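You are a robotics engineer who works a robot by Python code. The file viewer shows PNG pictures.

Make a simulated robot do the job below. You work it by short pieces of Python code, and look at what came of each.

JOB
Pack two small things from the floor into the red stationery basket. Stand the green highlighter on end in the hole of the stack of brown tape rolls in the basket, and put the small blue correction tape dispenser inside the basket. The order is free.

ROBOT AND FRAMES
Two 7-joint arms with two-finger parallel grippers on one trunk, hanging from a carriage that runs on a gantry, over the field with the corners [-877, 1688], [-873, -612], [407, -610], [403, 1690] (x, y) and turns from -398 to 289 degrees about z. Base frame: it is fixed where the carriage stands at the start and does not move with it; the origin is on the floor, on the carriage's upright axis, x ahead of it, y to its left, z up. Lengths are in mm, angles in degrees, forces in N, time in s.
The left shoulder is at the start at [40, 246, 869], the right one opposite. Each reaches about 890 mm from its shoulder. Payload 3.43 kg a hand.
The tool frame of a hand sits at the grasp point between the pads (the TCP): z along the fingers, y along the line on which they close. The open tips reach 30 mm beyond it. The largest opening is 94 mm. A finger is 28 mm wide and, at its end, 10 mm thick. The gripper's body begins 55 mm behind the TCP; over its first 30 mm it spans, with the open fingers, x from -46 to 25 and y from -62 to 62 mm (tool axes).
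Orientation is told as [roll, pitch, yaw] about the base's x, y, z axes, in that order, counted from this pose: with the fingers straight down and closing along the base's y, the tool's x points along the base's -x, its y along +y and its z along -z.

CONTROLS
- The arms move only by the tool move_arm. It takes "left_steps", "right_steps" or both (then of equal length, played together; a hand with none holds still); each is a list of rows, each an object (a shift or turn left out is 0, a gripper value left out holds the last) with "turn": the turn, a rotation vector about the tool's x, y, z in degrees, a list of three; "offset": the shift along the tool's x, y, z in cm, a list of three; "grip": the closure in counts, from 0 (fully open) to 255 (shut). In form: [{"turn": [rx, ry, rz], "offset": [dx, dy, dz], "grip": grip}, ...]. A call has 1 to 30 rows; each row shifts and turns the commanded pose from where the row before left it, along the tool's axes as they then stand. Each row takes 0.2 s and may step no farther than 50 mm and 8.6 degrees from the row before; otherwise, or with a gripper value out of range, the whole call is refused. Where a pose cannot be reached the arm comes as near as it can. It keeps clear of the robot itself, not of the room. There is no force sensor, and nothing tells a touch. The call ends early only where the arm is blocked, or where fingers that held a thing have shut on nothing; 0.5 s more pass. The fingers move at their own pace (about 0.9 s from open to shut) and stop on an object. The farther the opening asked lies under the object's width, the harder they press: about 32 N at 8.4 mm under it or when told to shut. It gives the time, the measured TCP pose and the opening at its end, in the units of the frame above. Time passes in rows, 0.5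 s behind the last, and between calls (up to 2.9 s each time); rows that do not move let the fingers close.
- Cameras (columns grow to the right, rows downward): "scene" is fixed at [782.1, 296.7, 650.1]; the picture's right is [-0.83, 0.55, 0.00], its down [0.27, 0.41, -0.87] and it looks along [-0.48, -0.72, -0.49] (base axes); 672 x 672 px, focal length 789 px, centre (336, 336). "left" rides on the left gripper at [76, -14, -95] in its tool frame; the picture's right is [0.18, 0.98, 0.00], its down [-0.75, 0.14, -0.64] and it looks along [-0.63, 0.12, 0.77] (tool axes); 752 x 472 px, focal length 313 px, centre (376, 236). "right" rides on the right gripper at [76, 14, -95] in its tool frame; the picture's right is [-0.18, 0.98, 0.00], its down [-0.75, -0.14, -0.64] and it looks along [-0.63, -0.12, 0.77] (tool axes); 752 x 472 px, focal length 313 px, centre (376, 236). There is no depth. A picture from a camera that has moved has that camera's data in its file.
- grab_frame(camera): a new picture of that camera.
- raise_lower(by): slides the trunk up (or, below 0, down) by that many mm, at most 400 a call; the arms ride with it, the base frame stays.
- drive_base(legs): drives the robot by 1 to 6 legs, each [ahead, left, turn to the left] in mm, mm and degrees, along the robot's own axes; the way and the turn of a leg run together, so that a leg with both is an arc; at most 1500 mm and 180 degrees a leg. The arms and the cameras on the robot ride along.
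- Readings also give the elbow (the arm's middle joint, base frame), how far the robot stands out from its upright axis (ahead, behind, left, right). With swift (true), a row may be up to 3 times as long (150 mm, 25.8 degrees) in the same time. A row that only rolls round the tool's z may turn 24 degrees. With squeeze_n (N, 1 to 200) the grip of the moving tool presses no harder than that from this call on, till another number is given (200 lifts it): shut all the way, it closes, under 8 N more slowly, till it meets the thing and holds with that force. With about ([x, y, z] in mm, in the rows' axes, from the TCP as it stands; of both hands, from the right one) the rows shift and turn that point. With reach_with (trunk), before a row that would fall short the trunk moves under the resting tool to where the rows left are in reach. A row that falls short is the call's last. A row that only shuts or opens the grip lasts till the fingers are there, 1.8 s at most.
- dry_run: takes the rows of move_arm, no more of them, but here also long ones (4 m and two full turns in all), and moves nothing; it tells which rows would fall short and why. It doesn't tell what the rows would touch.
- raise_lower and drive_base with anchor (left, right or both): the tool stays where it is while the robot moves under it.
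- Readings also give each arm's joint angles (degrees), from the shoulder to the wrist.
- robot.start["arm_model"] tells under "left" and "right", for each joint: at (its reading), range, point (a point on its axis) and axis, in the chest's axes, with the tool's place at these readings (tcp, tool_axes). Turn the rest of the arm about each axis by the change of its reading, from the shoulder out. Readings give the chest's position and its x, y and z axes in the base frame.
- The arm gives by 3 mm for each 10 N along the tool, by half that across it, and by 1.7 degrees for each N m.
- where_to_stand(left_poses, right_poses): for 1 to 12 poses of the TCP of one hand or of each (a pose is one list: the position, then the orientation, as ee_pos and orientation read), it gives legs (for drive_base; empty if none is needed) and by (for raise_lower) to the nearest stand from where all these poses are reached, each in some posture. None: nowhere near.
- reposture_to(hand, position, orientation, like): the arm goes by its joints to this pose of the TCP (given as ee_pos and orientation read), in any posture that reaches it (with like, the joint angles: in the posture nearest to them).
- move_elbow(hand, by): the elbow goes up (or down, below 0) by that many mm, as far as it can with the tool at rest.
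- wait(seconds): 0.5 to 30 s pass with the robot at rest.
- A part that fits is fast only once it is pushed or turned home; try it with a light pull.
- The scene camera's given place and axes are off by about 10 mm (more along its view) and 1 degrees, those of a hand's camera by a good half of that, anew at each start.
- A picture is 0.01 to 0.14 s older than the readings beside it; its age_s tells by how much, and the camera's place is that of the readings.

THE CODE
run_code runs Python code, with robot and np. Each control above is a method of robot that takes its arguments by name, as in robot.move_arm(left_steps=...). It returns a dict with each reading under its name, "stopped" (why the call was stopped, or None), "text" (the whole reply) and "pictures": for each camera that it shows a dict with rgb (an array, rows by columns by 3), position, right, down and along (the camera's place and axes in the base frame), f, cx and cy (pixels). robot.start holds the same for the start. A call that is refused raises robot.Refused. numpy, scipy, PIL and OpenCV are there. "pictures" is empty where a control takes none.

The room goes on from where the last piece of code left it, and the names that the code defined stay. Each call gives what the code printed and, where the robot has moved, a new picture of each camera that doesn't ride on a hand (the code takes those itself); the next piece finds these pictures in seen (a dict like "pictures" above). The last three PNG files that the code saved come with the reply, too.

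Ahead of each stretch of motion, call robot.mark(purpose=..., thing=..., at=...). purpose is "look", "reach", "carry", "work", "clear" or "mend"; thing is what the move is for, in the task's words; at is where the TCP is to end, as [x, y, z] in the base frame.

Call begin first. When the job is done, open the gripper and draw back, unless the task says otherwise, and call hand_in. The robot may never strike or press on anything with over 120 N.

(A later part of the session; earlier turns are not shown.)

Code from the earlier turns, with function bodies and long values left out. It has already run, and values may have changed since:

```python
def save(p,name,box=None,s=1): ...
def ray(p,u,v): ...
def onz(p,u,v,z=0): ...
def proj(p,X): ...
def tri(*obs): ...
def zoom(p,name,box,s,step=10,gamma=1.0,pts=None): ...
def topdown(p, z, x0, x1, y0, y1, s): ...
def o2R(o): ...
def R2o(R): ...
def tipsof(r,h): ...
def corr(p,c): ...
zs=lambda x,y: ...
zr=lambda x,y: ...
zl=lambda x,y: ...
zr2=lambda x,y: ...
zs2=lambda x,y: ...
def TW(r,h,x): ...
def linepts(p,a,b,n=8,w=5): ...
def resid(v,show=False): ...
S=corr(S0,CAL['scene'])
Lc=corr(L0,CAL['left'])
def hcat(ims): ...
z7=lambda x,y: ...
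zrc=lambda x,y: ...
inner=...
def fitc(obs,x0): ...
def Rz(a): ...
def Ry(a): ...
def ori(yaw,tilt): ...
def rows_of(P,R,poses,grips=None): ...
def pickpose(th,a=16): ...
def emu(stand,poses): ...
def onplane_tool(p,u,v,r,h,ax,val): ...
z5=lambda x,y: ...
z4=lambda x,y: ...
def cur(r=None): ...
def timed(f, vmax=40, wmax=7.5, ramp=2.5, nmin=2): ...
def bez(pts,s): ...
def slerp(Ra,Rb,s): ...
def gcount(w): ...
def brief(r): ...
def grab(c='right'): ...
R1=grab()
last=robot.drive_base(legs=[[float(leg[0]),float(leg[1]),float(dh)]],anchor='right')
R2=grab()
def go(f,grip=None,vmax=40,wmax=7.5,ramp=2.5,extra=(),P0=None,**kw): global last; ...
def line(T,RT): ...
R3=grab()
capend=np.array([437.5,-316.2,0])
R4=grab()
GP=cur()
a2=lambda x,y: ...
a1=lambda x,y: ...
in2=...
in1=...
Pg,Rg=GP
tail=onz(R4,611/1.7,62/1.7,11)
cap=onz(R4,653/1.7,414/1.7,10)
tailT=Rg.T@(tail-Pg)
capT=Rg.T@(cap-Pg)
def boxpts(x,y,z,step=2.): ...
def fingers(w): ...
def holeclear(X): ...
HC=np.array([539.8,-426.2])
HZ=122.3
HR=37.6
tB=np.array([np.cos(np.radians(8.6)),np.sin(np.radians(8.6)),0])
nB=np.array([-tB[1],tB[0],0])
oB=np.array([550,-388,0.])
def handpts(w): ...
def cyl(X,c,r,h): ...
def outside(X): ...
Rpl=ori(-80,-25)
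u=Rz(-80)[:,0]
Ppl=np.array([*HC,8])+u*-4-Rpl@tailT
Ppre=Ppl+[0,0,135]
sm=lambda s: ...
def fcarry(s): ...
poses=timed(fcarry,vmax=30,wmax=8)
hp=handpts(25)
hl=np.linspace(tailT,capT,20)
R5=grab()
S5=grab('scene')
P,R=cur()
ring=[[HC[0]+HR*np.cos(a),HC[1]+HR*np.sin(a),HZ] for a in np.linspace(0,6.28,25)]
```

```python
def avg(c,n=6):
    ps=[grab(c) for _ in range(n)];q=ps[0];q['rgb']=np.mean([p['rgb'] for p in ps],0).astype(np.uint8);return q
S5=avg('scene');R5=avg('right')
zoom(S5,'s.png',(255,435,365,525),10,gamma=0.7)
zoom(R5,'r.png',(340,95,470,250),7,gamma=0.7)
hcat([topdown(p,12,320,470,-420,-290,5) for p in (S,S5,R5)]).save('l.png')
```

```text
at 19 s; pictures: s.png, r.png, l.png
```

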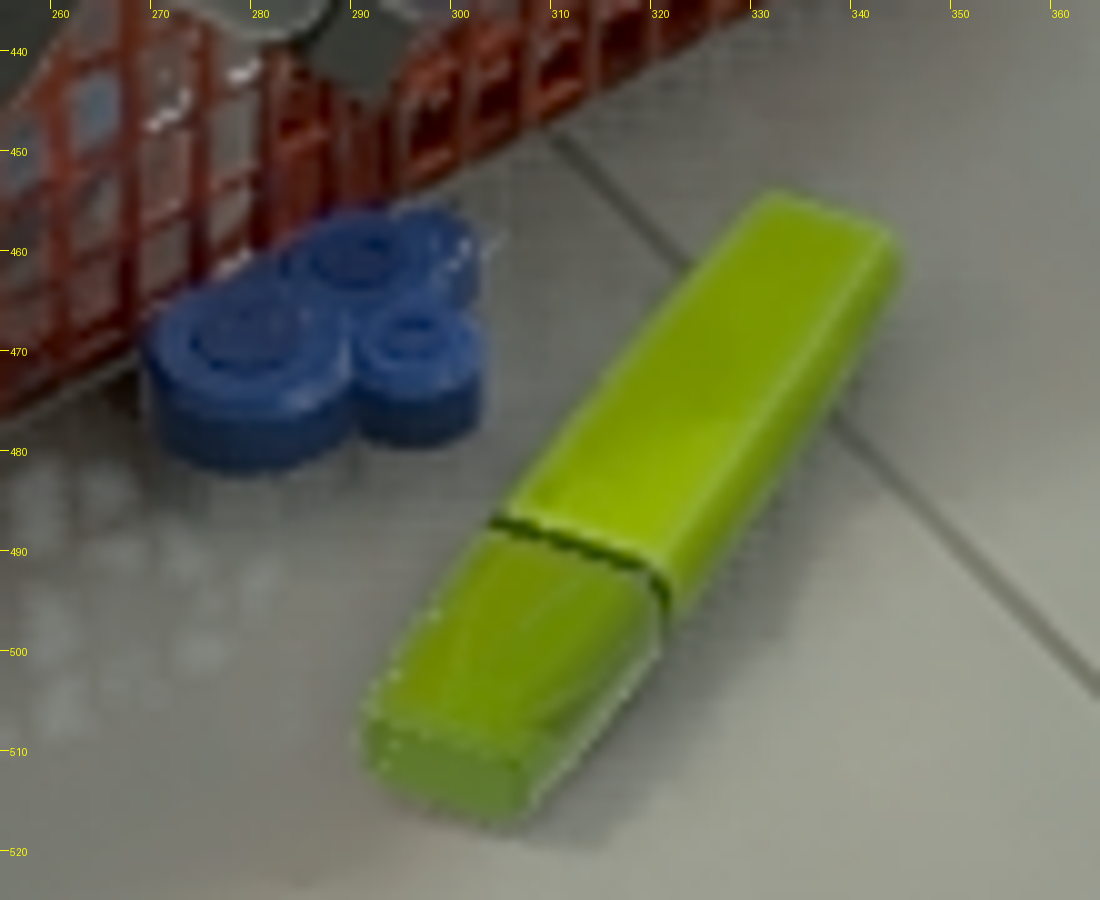

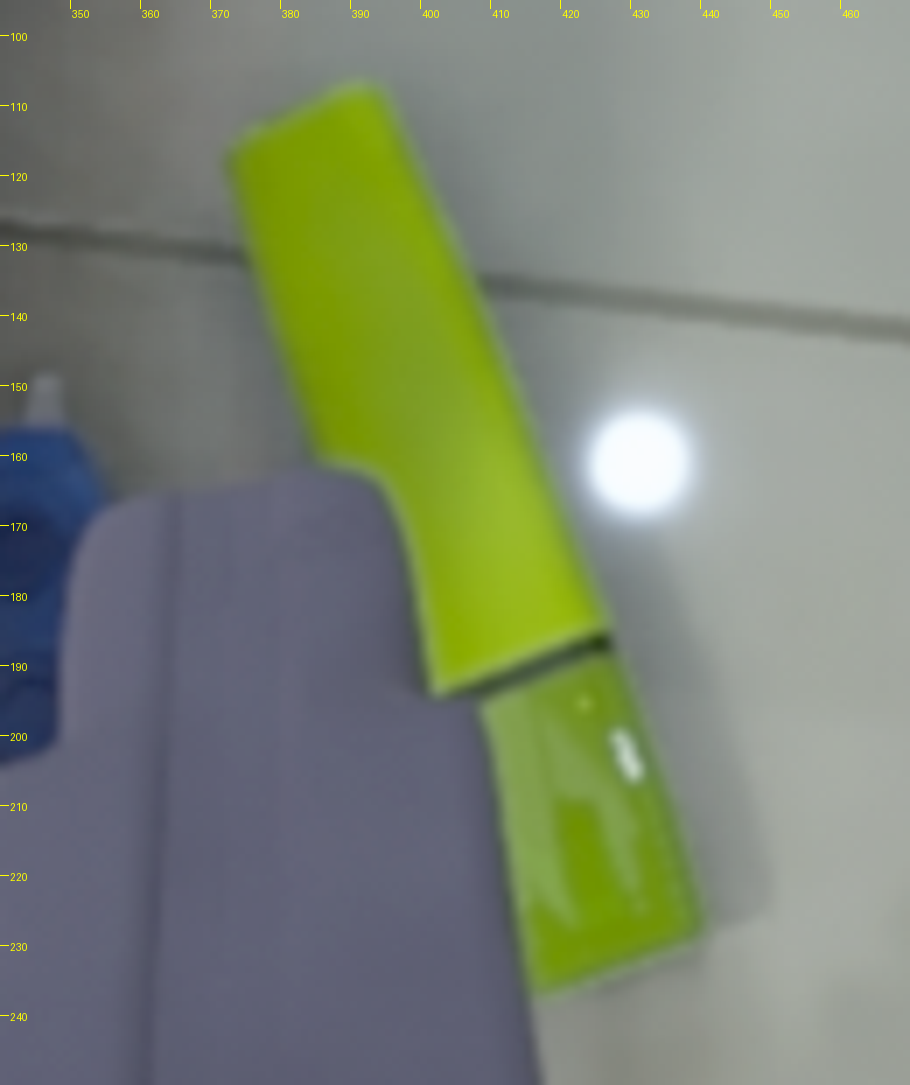

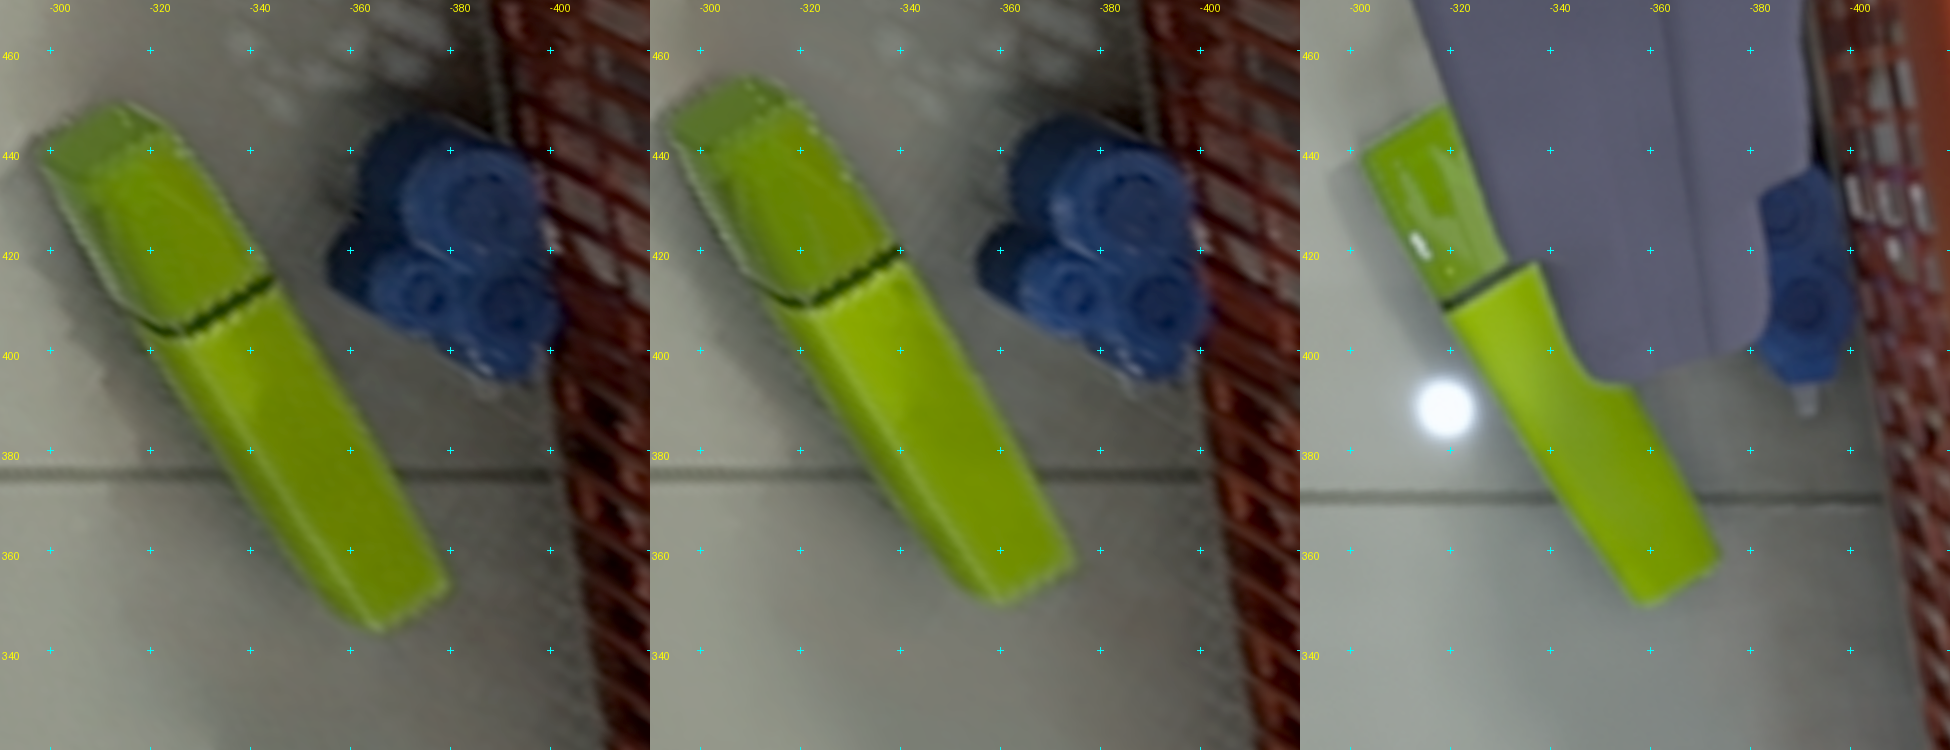

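```python
from scipy.ndimage import map_coordinates
def profile(p,c0,ang,z=6.5):
    h=Rz(ang)[:,0];n=Rz(ang)[:,1];a=np.asarray(p['rgb']).astype(float);g=(a[...,1]-a[...,2])/(a[...,1]+a[...,2]+10)
    out=[]
    for s in np.arange(-4,114,3.):
        o=np.arange(-20,20,.1);X=np.array([c0[0],c0[1],z])-h*s+o[:,None]*n
        uv=proj(p,X);pr=map_coordinates(g,[uv[:,1]-.5,uv[:,0]-.5],order=1);i=np.where(pr>0.25)[0]
        out.append((s,o[i[-1]]-o[i[0]],(o[i[-1]]+o[i[0]])/2) if len(i) else (s,0,0))
    return np.array(out)
print(np.hstack([profile(R3,capend,32.1),profile(R4,capend,32.1)[:,1:],profile(R2,capend,32.1)[:,1:]]))
P,R=GP
pts=[P+R@np.array([x,y,30]) for x in(-14,14) for y in(-12.5,12.5)]
zoom(R4,'r.png',(300,130,460,290),6.5,gamma=0.6,pts=pts)
zoom(R3,'l.png',(280,130,480,310),5.5,gamma=0.6)
print(onz(S5,255+45.5,435+82/1,0),onz(S5,255+45.5,435+74,10))
```

```text
[[ -4.     0.     0.     0.     0.     0.     0.  ]
 [ -1.     0.     0.    17.1   -0.55   0.     0.  ]
 [  2.    21.7   -0.45  20.2   -1.1   21.9   -1.05]
 [  5.    22.6   -0.5   20.7   -1.25  22.8   -1.1 ]
 [  8.    23.2   -0.5   21.    -1.3   23.4   -1.1 ]
 [ 11.    23.8   -0.5   21.3   -1.35  24.1   -1.15]
 [ 14.    24.2   -0.6   21.5   -1.35  24.5   -1.05]
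 [ 17.    24.5   -0.65  21.8   -1.3   24.6   -1.1 ]
 [ 20.    24.3   -0.75  22.9   -1.05  24.6   -1.1 ]
 [ 23.    24.7   -0.75  24.9   -0.15  25.    -1.1 ]
 [ 26.    24.6   -0.8   24.9   -0.15  25.2   -1.1 ]
 [ 29.    24.9   -0.85  25.1   -0.05  25.5   -1.15]
 [ 32.    25.3   -0.75  24.8   -0.2   25.3   -1.15]
 [ 35.    24.2   -0.7   23.8    0.2   23.9   -1.05]
 [ 38.    25.3   -0.45  25.7    0.45  25.4   -0.9 ]
 [ 41.    25.8   -0.5   25.7    0.45  25.6   -1.  ]
 [ 44.    25.6   -0.4   25.6    0.5   25.3   -1.35]
 [ 47.    25.7   -0.45  25.7    0.45  24.5   -1.55]
 [ 50.    25.7   -0.45  25.6    0.4   24.4   -1.6 ]
 [ 53.    25.6   -0.5   25.7    0.35  24.2   -1.6 ]
 [ 56.    25.4   -0.5   25.6    0.4   24.2   -1.6 ]
 [ 59.    25.3   -0.45  25.5    0.35  24.6   -1.3 ]
 [ 62.    25.2   -0.5   25.3    0.35  25.1   -1.15]
 [ 65.    25.2   -0.5   25.3    0.35  25.2   -1.1 ]
 [ 68.    25.1   -0.55  25.2    0.4   24.9   -0.95]
 [ 71.    25.3   -0.45  25.3    0.45  25.2   -1.  ]
 [ 74.    25.2   -0.5   25.1    0.35  25.3   -0.75]
 [ 77.    24.9   -0.55  25.     0.4   24.9   -1.05]
 [ 80.    24.8   -0.6   24.7    0.35  24.7   -1.05]
 [ 83.    24.4   -0.6   24.4    0.3   24.2   -1.  ]
 [ 86.    24.2   -0.7   24.2    0.2   24.1   -1.15]
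 [ 89.    23.9   -0.75  23.4    0.4   24.1   -1.35]
 [ 92.    23.1   -0.55  23.     0.4   23.7   -1.25]
 [ 95.    22.8   -0.6   22.8    0.3   23.    -1.2 ]
 [ 98.    22.5   -0.55  22.2    0.3   22.6   -1.2 ]
 [101.    22.    -0.6   21.9    0.35  22.2   -1.2 ]
 [104.    21.6   -0.6   21.4    0.4   21.7   -1.15]
 [107.    21.1   -0.65  20.7    0.25  20.6   -1.2 ]
 [110.    17.8   -0.8    7.5   -1.25  14.5   -1.25]
 [113.     0.     0.     0.     0.     0.     0.  ]]
[ 444.34 -308.69    0.  ] [ 442.69 -310.93   10.  ]
at 19 s; pictures: r.png, l.png
```

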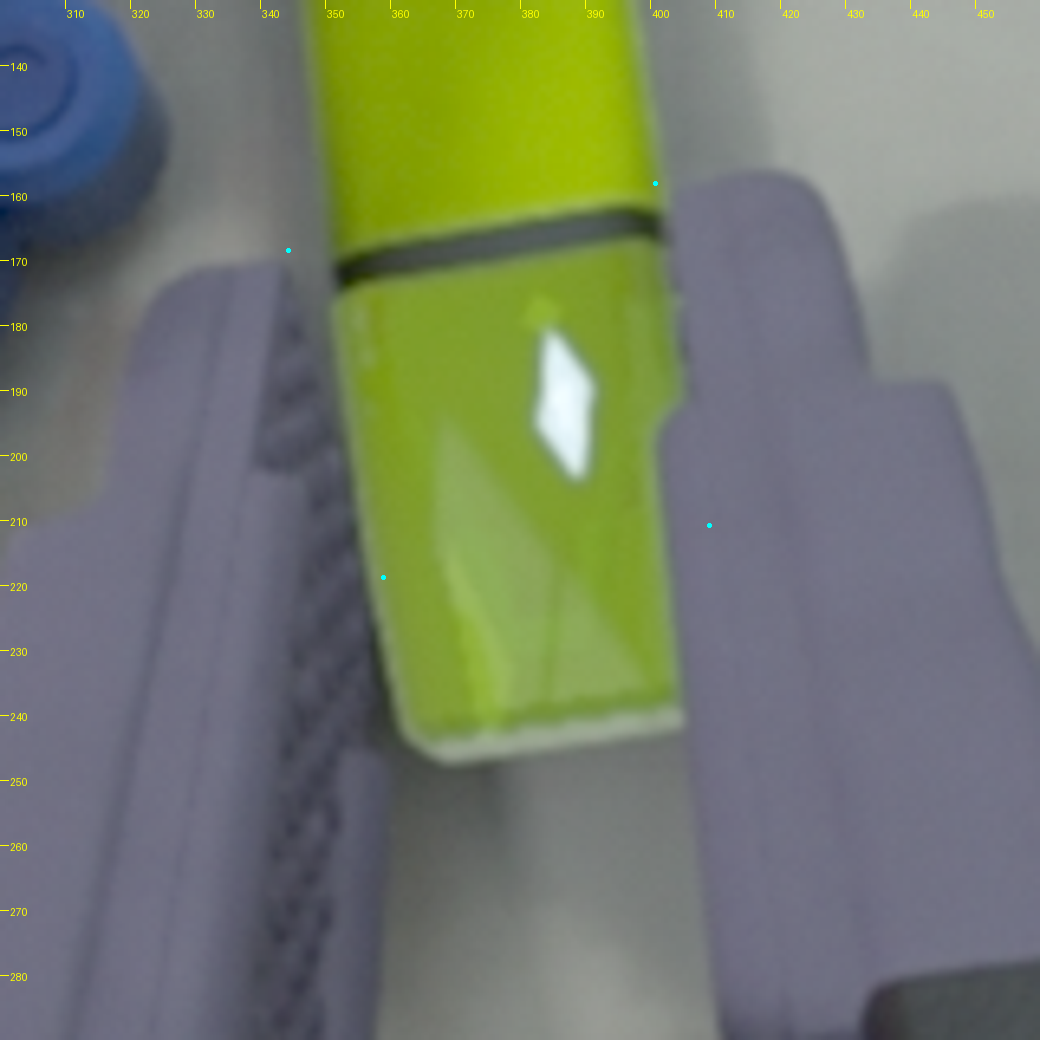

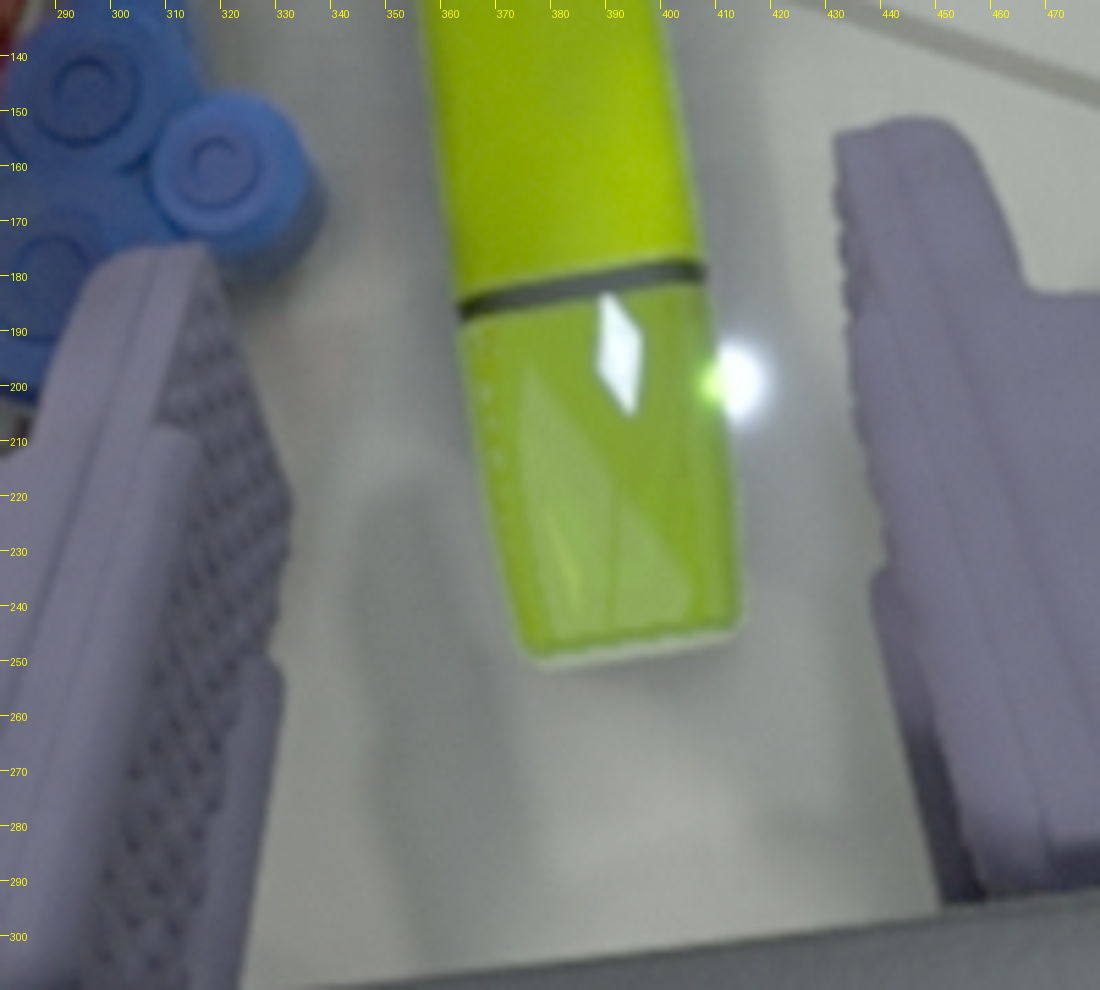

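```python
capend=np.array([442.9,-310.8,0]);hd=Rz(32.1)[:,0]
def pickpose(th,a,yaw=32.1,z=0.2):
    R=ori(yaw,th);A=capend-Rz(yaw)[:,0]*a+[0,0,z]
    return A-R@np.array([-14,0,30]),R
Pp,Rp=pickpose(47,41)
robot.mark(purpose='mend',thing='green highlighter',at=[float(x) for x in Pp])
P,R=cur();T=Pp+[0,0,20]
f=lambda s:(bez([P,T+[4,4,50],T],s),slerp(R,Rp,min(1,s*1.4)))
hp=handpts(40)
print(np.min([outside(hp@f(s)[1].T+f(s)[0]) for s in np.linspace(0,1,20)],0),outside(hp@Rp.T+Pp))
go(f,grip=gcount(40),vmax=24,wmax=6,squeeze_n=200)
print(Pp)
R6=avg('right',3);save(R6,'r.png',None,1.7)
topdown(R6,6.5,320,470,-420,-290,7).save('s.png')
print(profile(R6,capend,32.1)[::3])
```

```text
[20.2 20.1 33.3 31.3 49.7] [ 0.2 20.3 33.9 31.3 53.3]
6 every row is in reach
stopped None
t: 21.0
right_ee_pos: [419.7, -326.9, 50.6]
right_orientation: [-0.1, 47.1, 32.1]
right_gripper_width: 40.1
right_joint angles: [-11.2, 12.2, -29.9, 29.6, -50.6, -38.0, 71.7]
right_elbow: [563.0, -305.8, 512.6]
right joints allow a turn about the tool's z of: [190.0, -330.0]
trunk travel left (down, up): [-1.0, 780.0]
robot x, y, heading: [333.7, -110.0, 49.4]
chest position: [331.6, -110.0, 848.6]
[ 418.67 -326.     30.9 ]
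[[ -4.     0.     0.  ]
 [  5.    23.    -0.8 ]
 [ 14.    24.6   -0.8 ]
 [ 23.    25.1   -0.75]
 [ 32.    25.6   -0.8 ]
 [ 41.    25.8   -0.6 ]
 [ 50.    24.    -1.  ]
 [ 59.    24.8   -0.4 ]
 [ 68.    24.9   -0.15]
 [ 77.    25.     0.  ]
 [ 86.    23.9   -0.05]
 [ 95.    22.8    0.  ]
 [104.    21.5    0.25]
 [113.     0.     0.  ]]
at 21 s; pictures: scene, r.png, s.png
```

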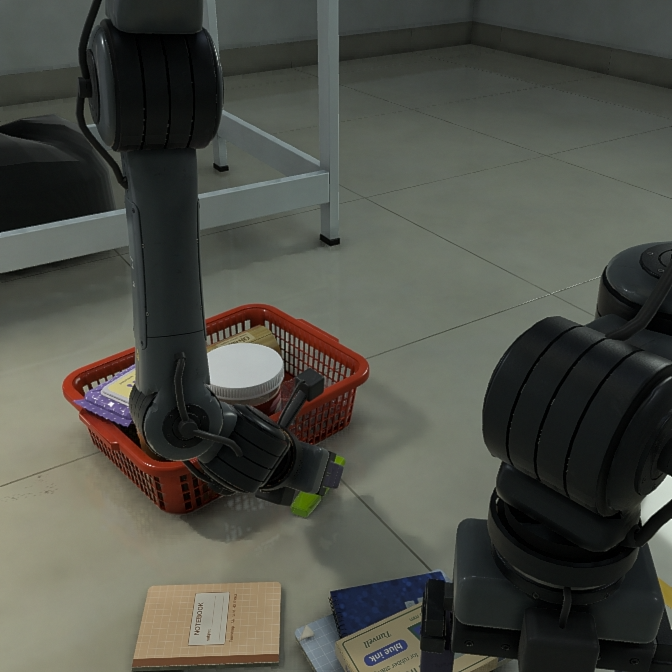

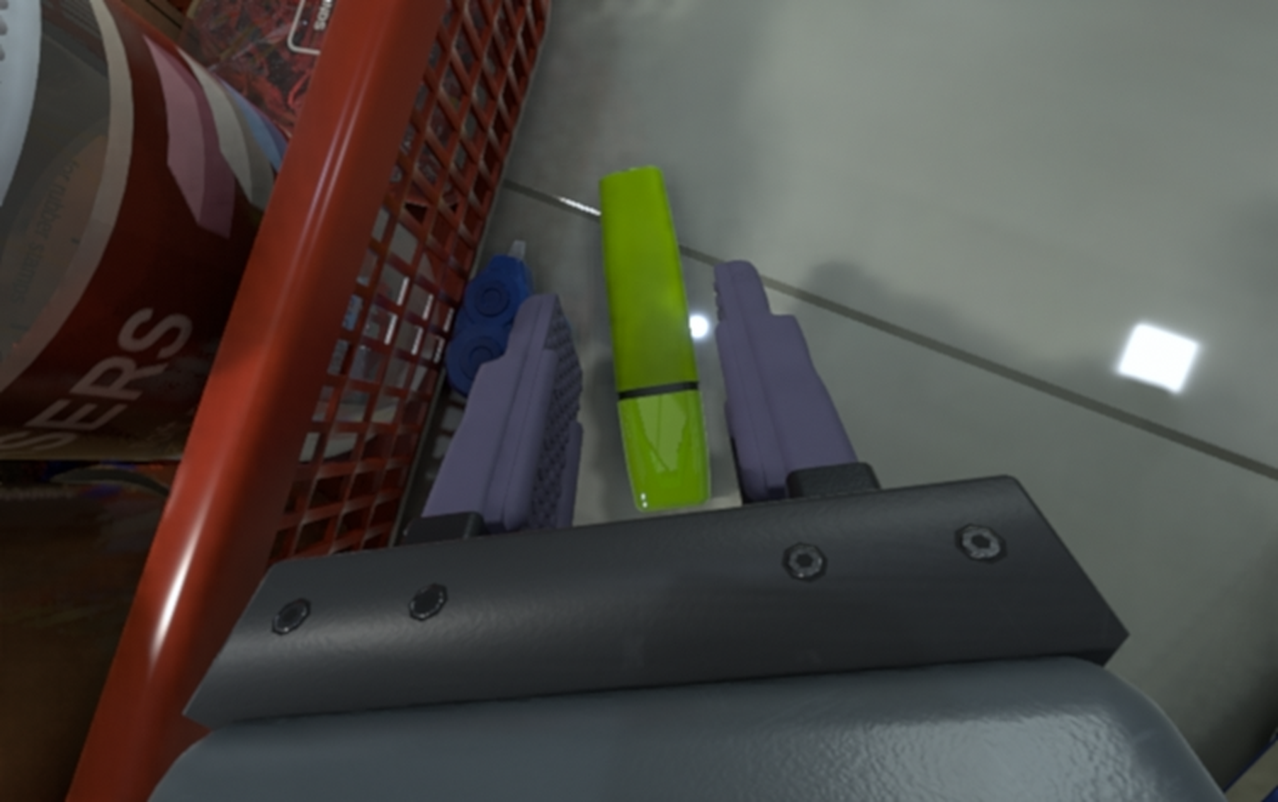

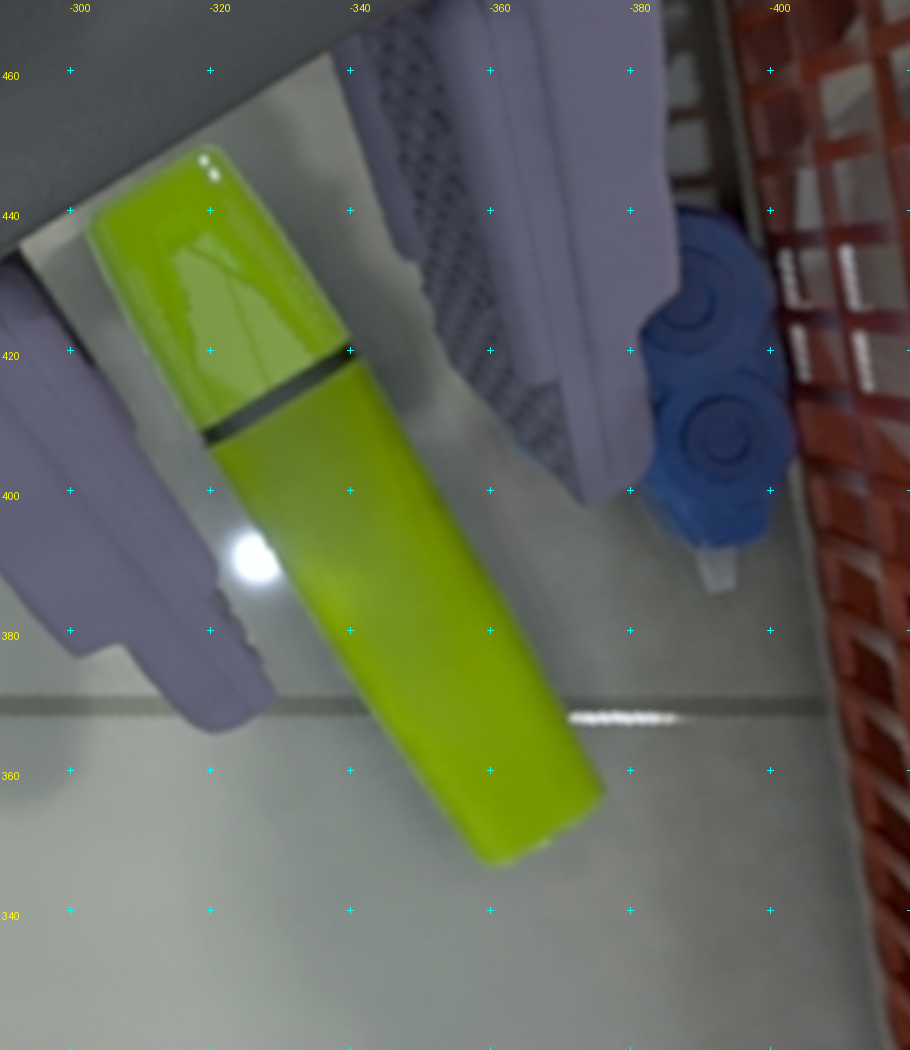

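```python
go(line(Pp+[0.3,-0.4,-0.6],Rp),grip=gcount(34),vmax=10,ramp=2,extra=[{},{'grip':255}])
R7=avg('right',3);save(R7,'r.png',None,1.7)
GP=cur();print('low corner',GP[0]+GP[1]@np.array([-14,0,30]))
```

```text
6 every row is in reach
stopped None
t: 22.9
right_ee_pos: [421.2, -322.8, 31.0]
right_orientation: [0.0, 47.2, 32.0]
right_gripper_width: 25.0
right_joint angles: [-3.4, 5.1, -18.6, 7.6, -37.6, -38.3, 49.3]
right_elbow: [565.8, -244.4, 507.0]
right joints allow a turn about the tool's z of: [130.0, -220.0]
trunk travel left (down, up): [-1.0, 780.0]
robot x, y, heading: [333.7, -109.9, 49.4]
chest position: [333.1, -109.6, 846.9]
low corner [ 410.6  -329.42    0.34]
at 23 s; pictures: scene, r.png
```

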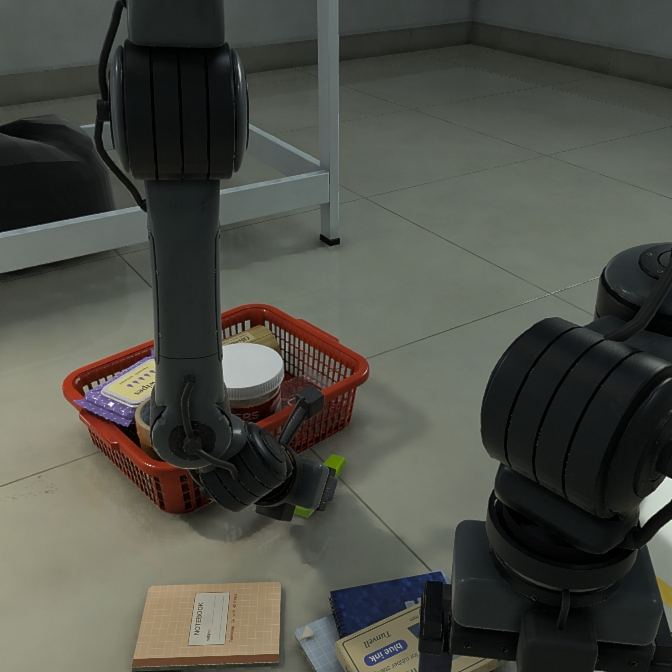

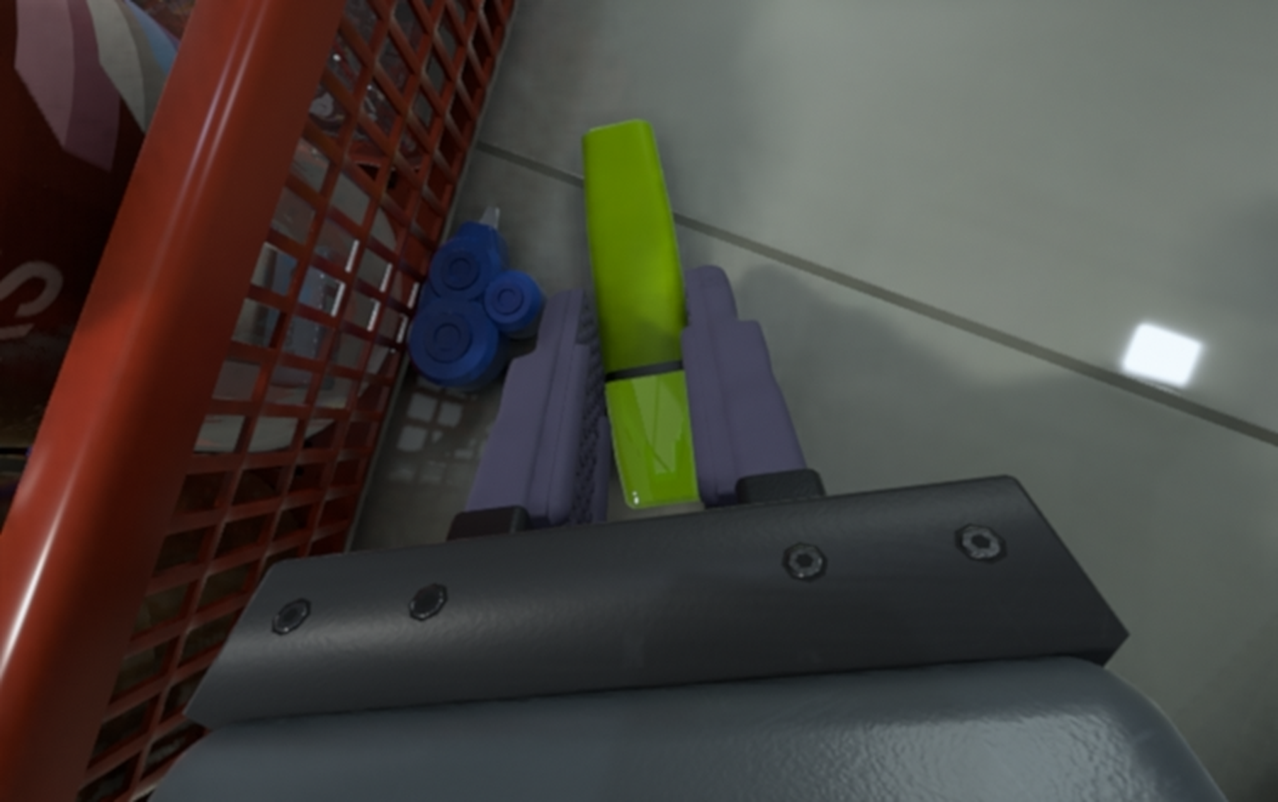

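```python
robot.mark(purpose='carry',thing='green highlighter',at=[539.,-427.,125.])
P,R=cur()
go(line(P+[1,4,32],R),vmax=9,ramp=3)
R8=avg('right',3);save(R8,'r.png',None,1.7)
S8=grab('scene');zoom(S8,'s.png',(240,400,380,540),6,gamma=0.7)
```

```text
6 every row is in reach
stopped None
t: 24.5
right_ee_pos: [418.7, -321.5, 63.1]
right_orientation: [-0.1, 47.0, 32.0]
right_gripper_width: 25.0
right_joint angles: [-15.5, 13.3, -25.4, 38.1, -52.8, -43.4, 73.2]
right_elbow: [552.9, -326.7, 521.3]
right joints allow a turn about the tool's z of: [190.0, -330.0]
trunk travel left (down, up): [-1.0, 780.0]
robot x, y, heading: [333.7, -109.9, 49.4]
chest position: [331.5, -109.5, 847.6]
at 24 s; pictures: scene, r.png, s.png
```

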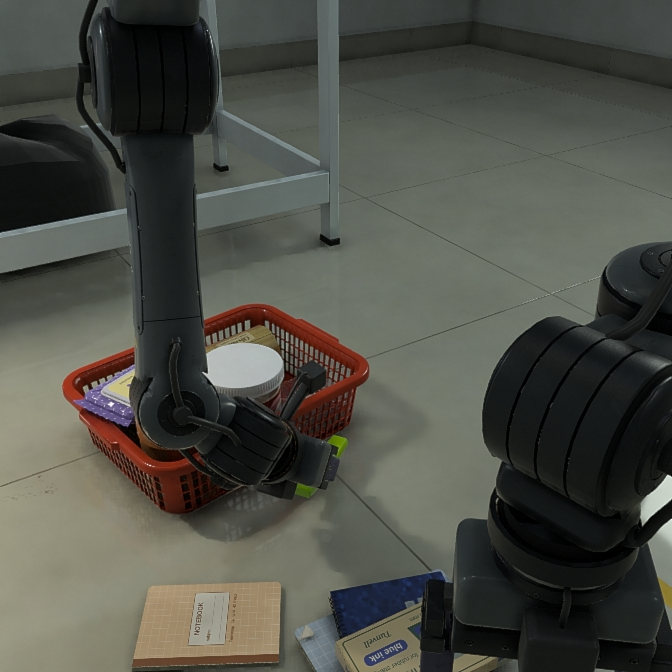

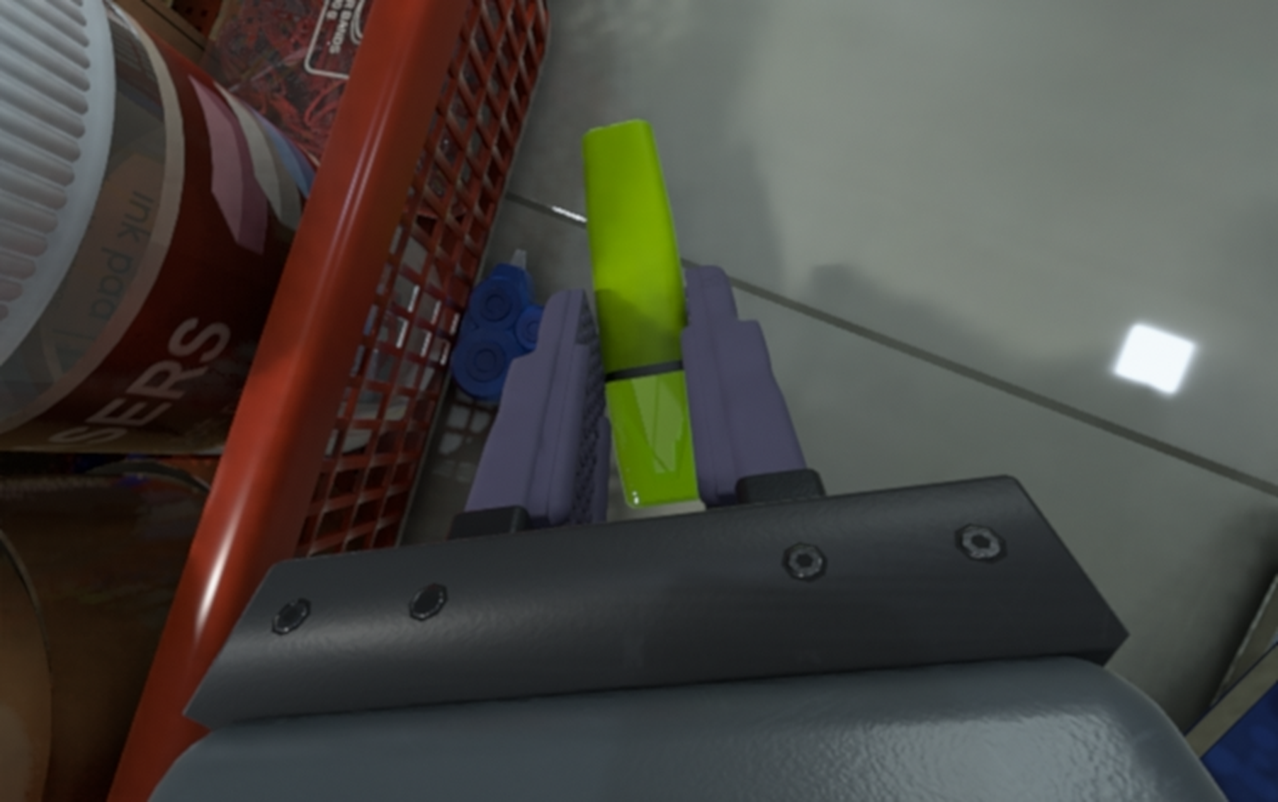

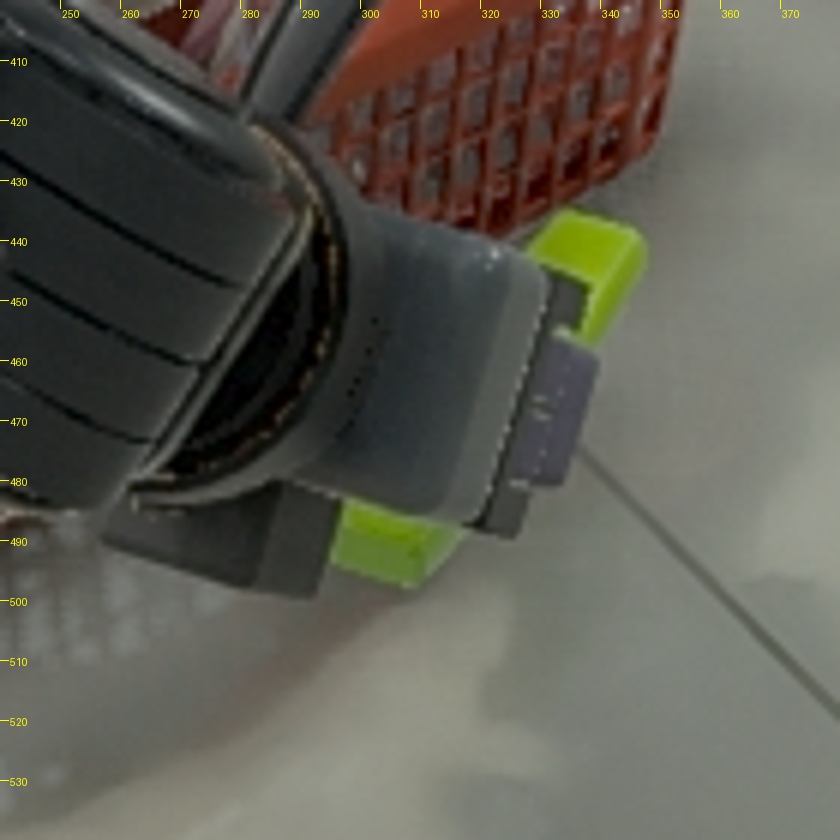

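```python
Pg,Rg=GP
tail=onz(R7,617/1.7,124/1.7,11);cap=onz(R7,665/1.7,505/1.7,11);print(tail,cap)
tail[2]=cap[2]=7
tailT=Rg.T@(tail-Pg);capT=Rg.T@(cap-Pg);print(tailT,capT,np.linalg.norm(tailT-capT))
tailT[1]=capT[1]=0
ax=(capT-tailT);Lh=np.linalg.norm(ax);ax/=Lh;ay=np.array([0,1.,0]);az=np.cross(ax,ay)
HB=boxpts((0,Lh),(-12.5,12.5),(-7,7))@np.stack([ax,ay,az])+tailT
for phi in(22,25,28,31):
  for zt in (25,30,35,40):
    R=ori(-80,-phi);Fg=fingers(29)@R.T;Hh=HB@R.T
    best=max((min(holeclear(Fg+np.array([*HC,zt])+u*s-R@tailT),holeclear(Hh+np.array([*HC,zt])+u*s-R@tailT)),s) for s in np.arange(-25,25,.5))
    c=np.array([*HC,zt])+u*best[1]+R@(capT-tailT);off=np.array([*HC,zt])+u*best[1]-R@tailT
    print(phi,zt,np.round(best,1),np.round([holeclear(Fg+off),holeclear(Hh+off)],1),'cap along',round((c[:2]-HC)@u[:2],1),round(c[2],1))
```

```text
[ 351.88 -366.96   11.  ] [ 444.   -310.35   11.  ]
[38.23 -0.71 76.61] [-35.23  -1.52  -2.72] 108.11946662151584
22 25 [ 0.1 -9. ] [0.1 0.2] cap along 29.4 126.1
22 30 [ 1.5 -9. ] [1.5 1.7] cap along 29.4 131.1
22 35 [ 2.7 -8.5] [2.7 3.1] cap along 29.9 136.1
22 40 [ 4.1 -8. ] [4.1 4.2] cap along 30.4 141.1
25 25 [ 0.4 -3.5] [0.4 0.4] cap along 29.6 127.9
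25 30 [ 1.5 -3.5] [1.5 1.8] cap along 29.6 132.9
25 35 [ 2.9 -3.5] [2.9 3.3] cap along 29.6 137.9
25 40 [ 3.7 -4. ] [3.7 5.1] cap along 29.1 142.9
28 25 [0.1 2.5] [0.4 0.1] cap along 30.1 129.5
28 30 [1.6 2. ] [1.6 1.7] cap along 29.6 134.5
28 35 [2.5 1. ] [2.5 3.9] cap along 28.6 139.5
28 40 [3.4 0. ] [3.4 5.9] cap along 27.6 144.5
31 25 [0. 8.] [0.  0.1] cap along 30.1 130.8
31 30 [1.  6.5] [1.  2.3] cap along 28.6 135.8
31 35 [2.  5.5] [2.  4.2] cap along 27.6 140.8
31 40 [2.8 4. ] [2.8 6.5] cap along 26.1 145.8
at 24 s; pictures: none, as the robot has not moved
```

```python
Rpl=ori(-80,-27)
Ppl=np.array([*HC,36])+u*-0.8-Rpl@tailT
Ppre=Ppl+[0,0,104]
P,R=cur()
def fcarry(s): return bez([P,P+[5,15,150],Ppre+[-25,75,28],Ppre],s),slerp(R,Rpl,sm(np.clip(s/0.97,0,1)))
poses=timed(fcarry,vmax=24,wmax=7.8,ramp=3)
hp=handpts(25)
c1=np.min([outside(hp@Rq.T+Pq) for Pq,Rq in poses],0);c2=np.min([outside(HB@Rq.T+Pq) for Pq,Rq in poses],0);print(c1,c2)
robot.mark(purpose='carry',thing='green highlighter',at=[float(x) for x in Ppl])
if min(c1.min(),c2.min())>12:
    go(fcarry,vmax=24,wmax=7.8,ramp=3)
print(Ppre)
R9=avg('right',3);save(R9,'r.png',None,1.7)
S9=avg('scene',3);P,R=cur()
zoom(S9,'s.png',(90,220,330,470),4.5,gamma=0.7,pts=[P+R@tailT,P+R@capT]+ring+tipsof(last,'right'))
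zoom(R9,'l.png',(230,0,520,300),3.6,gamma=0.7,pts=[P+R@tailT,P+R@capT]+ring)
```

```text
[40.1 30.8 43.9 41.7 56.3] [39.5 22.8 35.5 34.2 15.8]
21 every row is in reach
stopped None
t: 29.2
right_ee_pos: [540.2, -423.7, 224.9]
right_orientation: [0.2, -26.9, -79.8]
right_gripper_width: 25.0
right_joint angles: [-64.1, 28.1, -19.3, 106.4, 29.7, -62.2, 140.2]
right_elbow: [490.9, -537.5, 689.7]
right joints allow a turn about the tool's z of: [80.0, -360.0]
trunk travel left (down, up): [-1.0, 780.0]
robot x, y, heading: [333.7, -109.9, 49.4]
chest position: [331.9, -109.6, 845.9]
[ 539.54 -424.71  225.62]
at 29 s; pictures: scene, r.png, s.png, l.png
```

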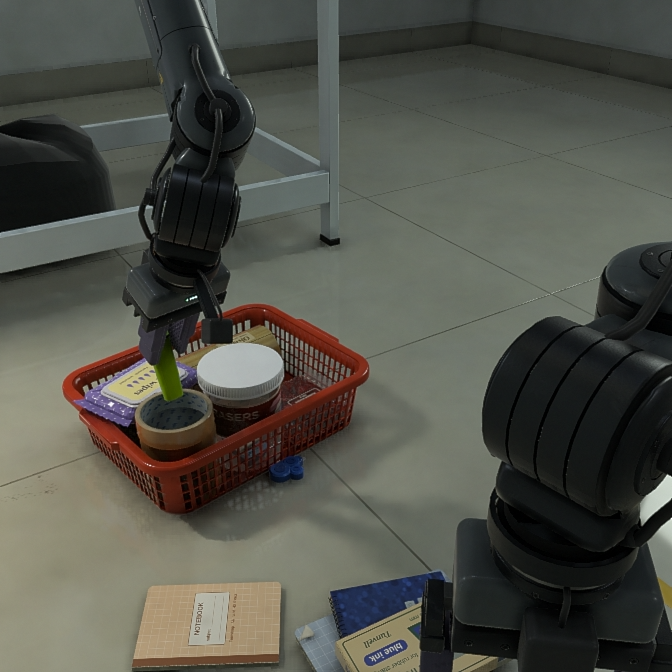

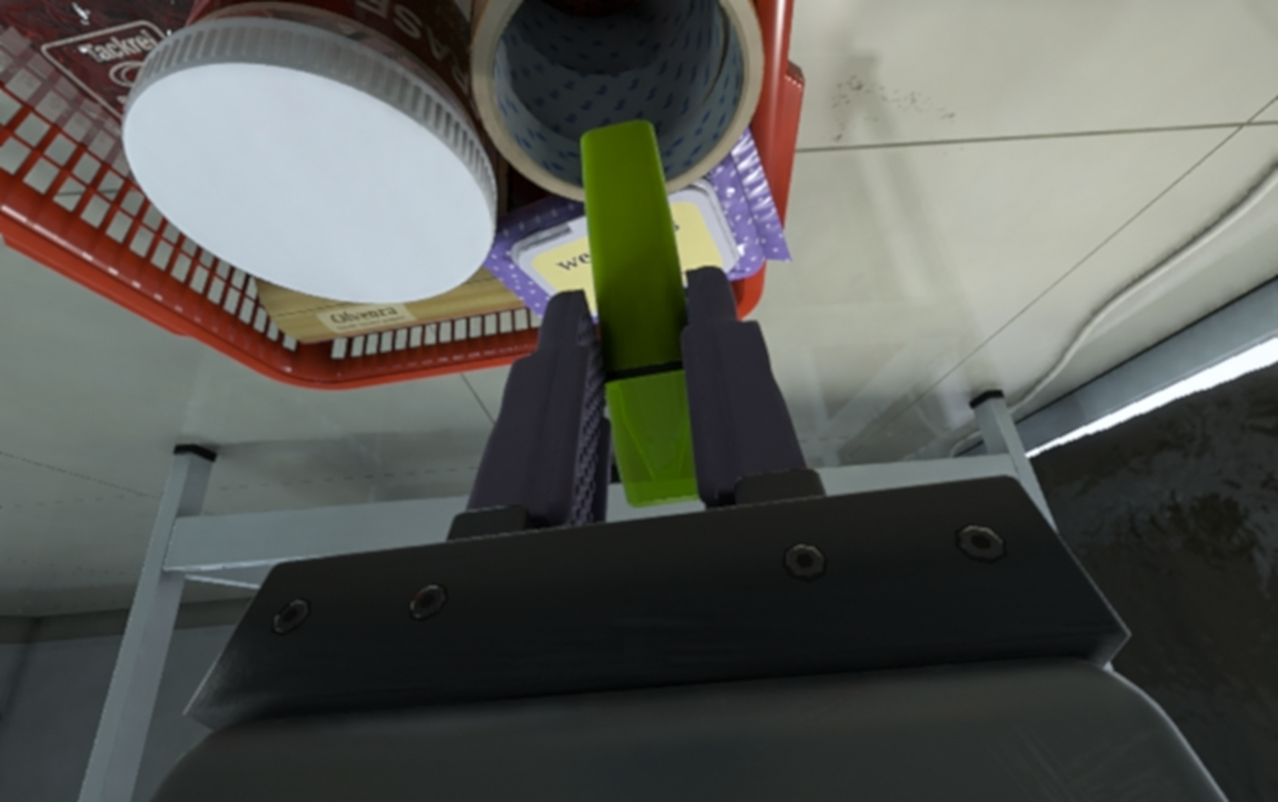

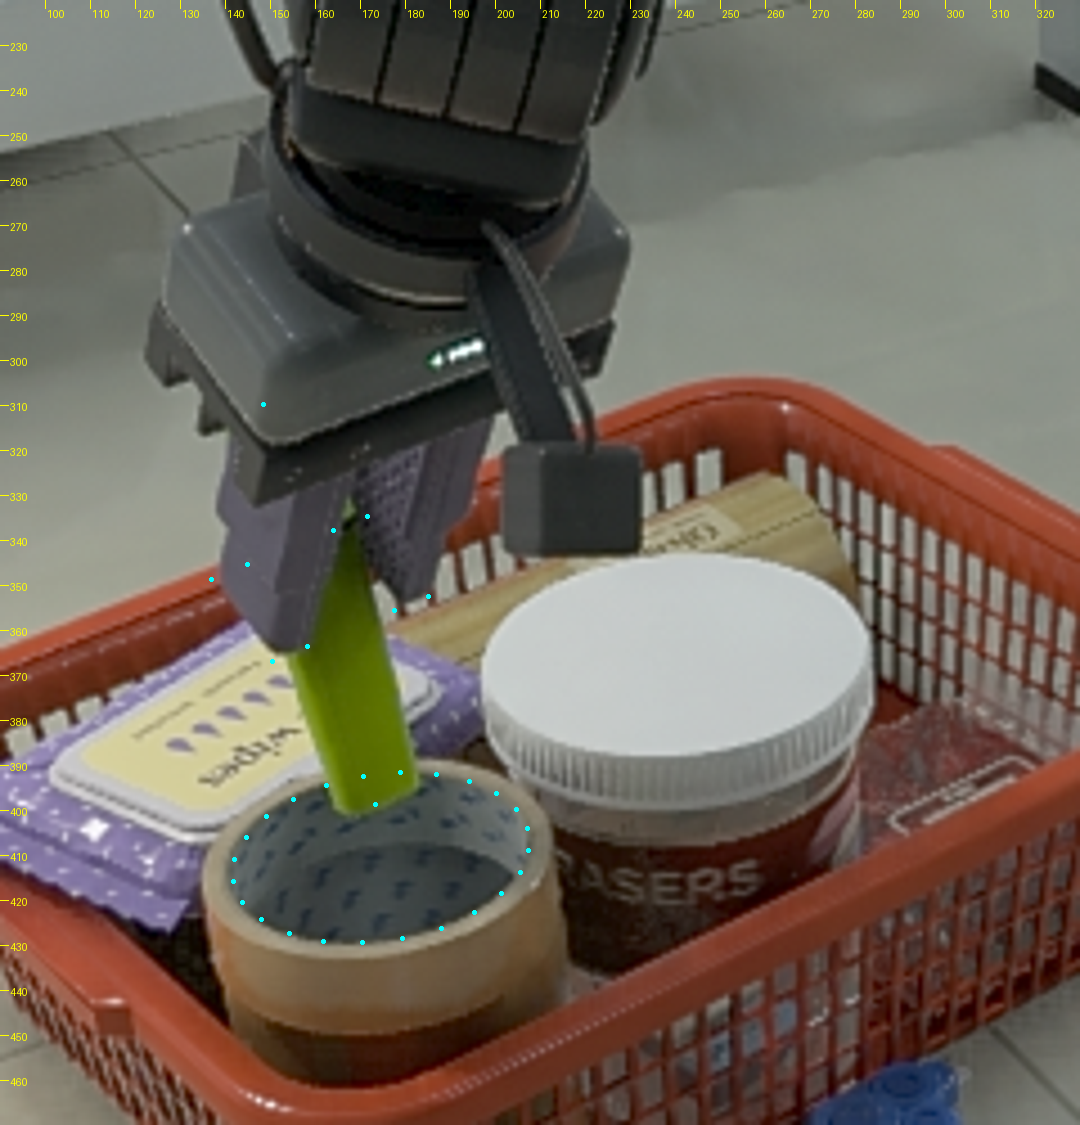

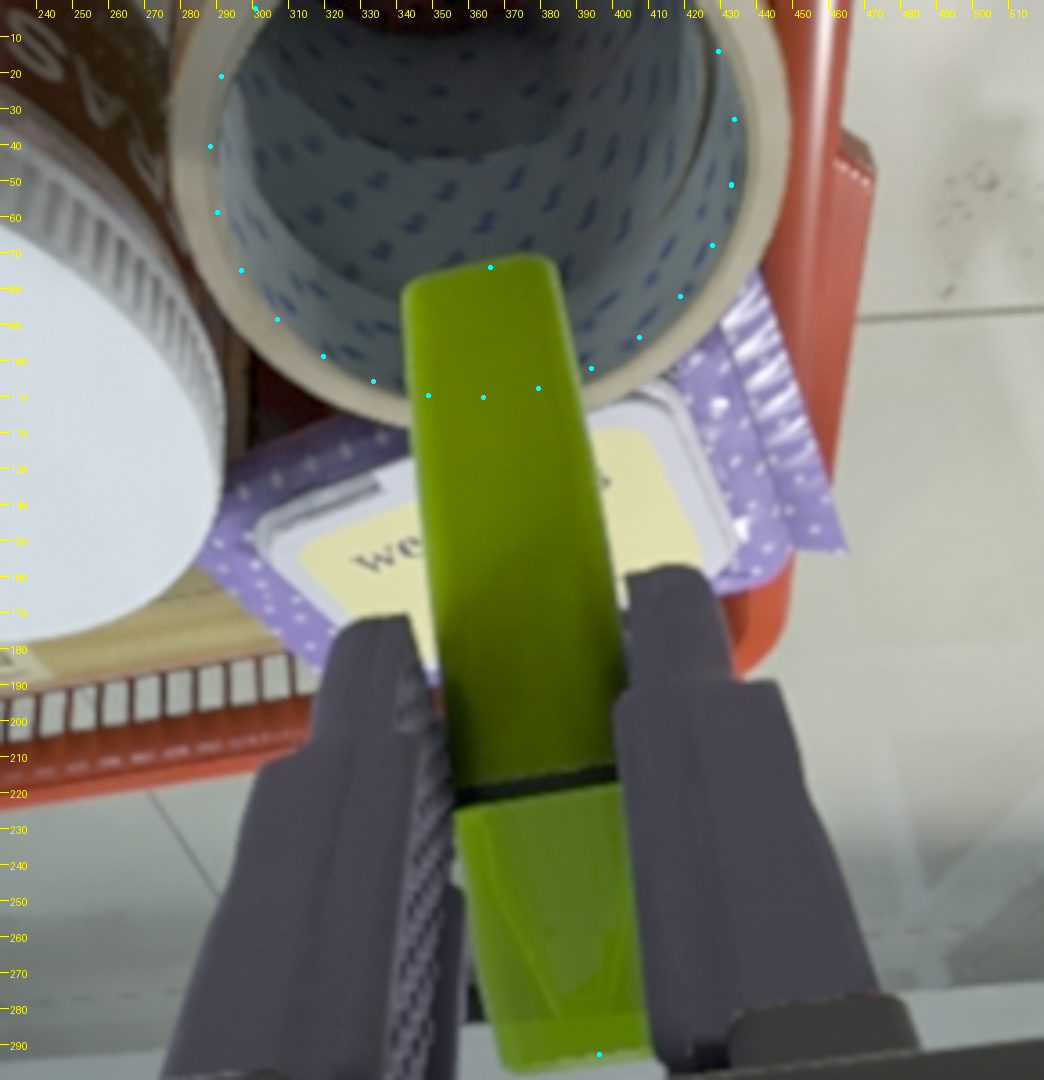

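```python
HC=np.array([541.0,-426.0])
ring=[[HC[0]+HR*np.cos(a),HC[1]+HR*np.sin(a),HZ] for a in np.linspace(0,6.28,37)]
Ppl=np.array([*HC,36])+u*-0.8-Rpl@tailT
go(line(Ppl+[0,0,12]-2.5*u,Rpl),vmax=20,ramp=3)
print(Ppl)
R10=avg('right',3);S10=avg('scene',3);P,R=cur()
zoom(S10,'s.png',(110,330,260,470),7,gamma=0.7,pts=ring+tipsof(last,'right'))
zoom(R10,'l.png',(210,20,540,310),3.6,gamma=0.6,pts=ring)
print(holeclear(fingers(25)@R.T+P),holeclear(HB@R.T+P))
```

```text
7 every row is in reach
stopped None
t: 31.2
right_ee_pos: [538.8, -423.8, 131.7]
right_orientation: [-0.2, -27.3, -80.0]
right_gripper_width: 25.0
right_joint angles: [-51.3, 20.4, -18.9, 84.9, 21.9, -54.5, 142.4]
right_elbow: [475.0, -486.7, 624.1]
right joints allow a turn about the tool's z of: [70.0, -360.0]
trunk travel left (down, up): [-1.0, 780.0]
robot x, y, heading: [333.7, -110.0, 49.4]
chest position: [330.6, -110.9, 848.3]
[ 540.74 -424.51  121.62]
4.008086361941608 6.856599049791296
at 31 s; pictures: scene, s.png, l.png
```

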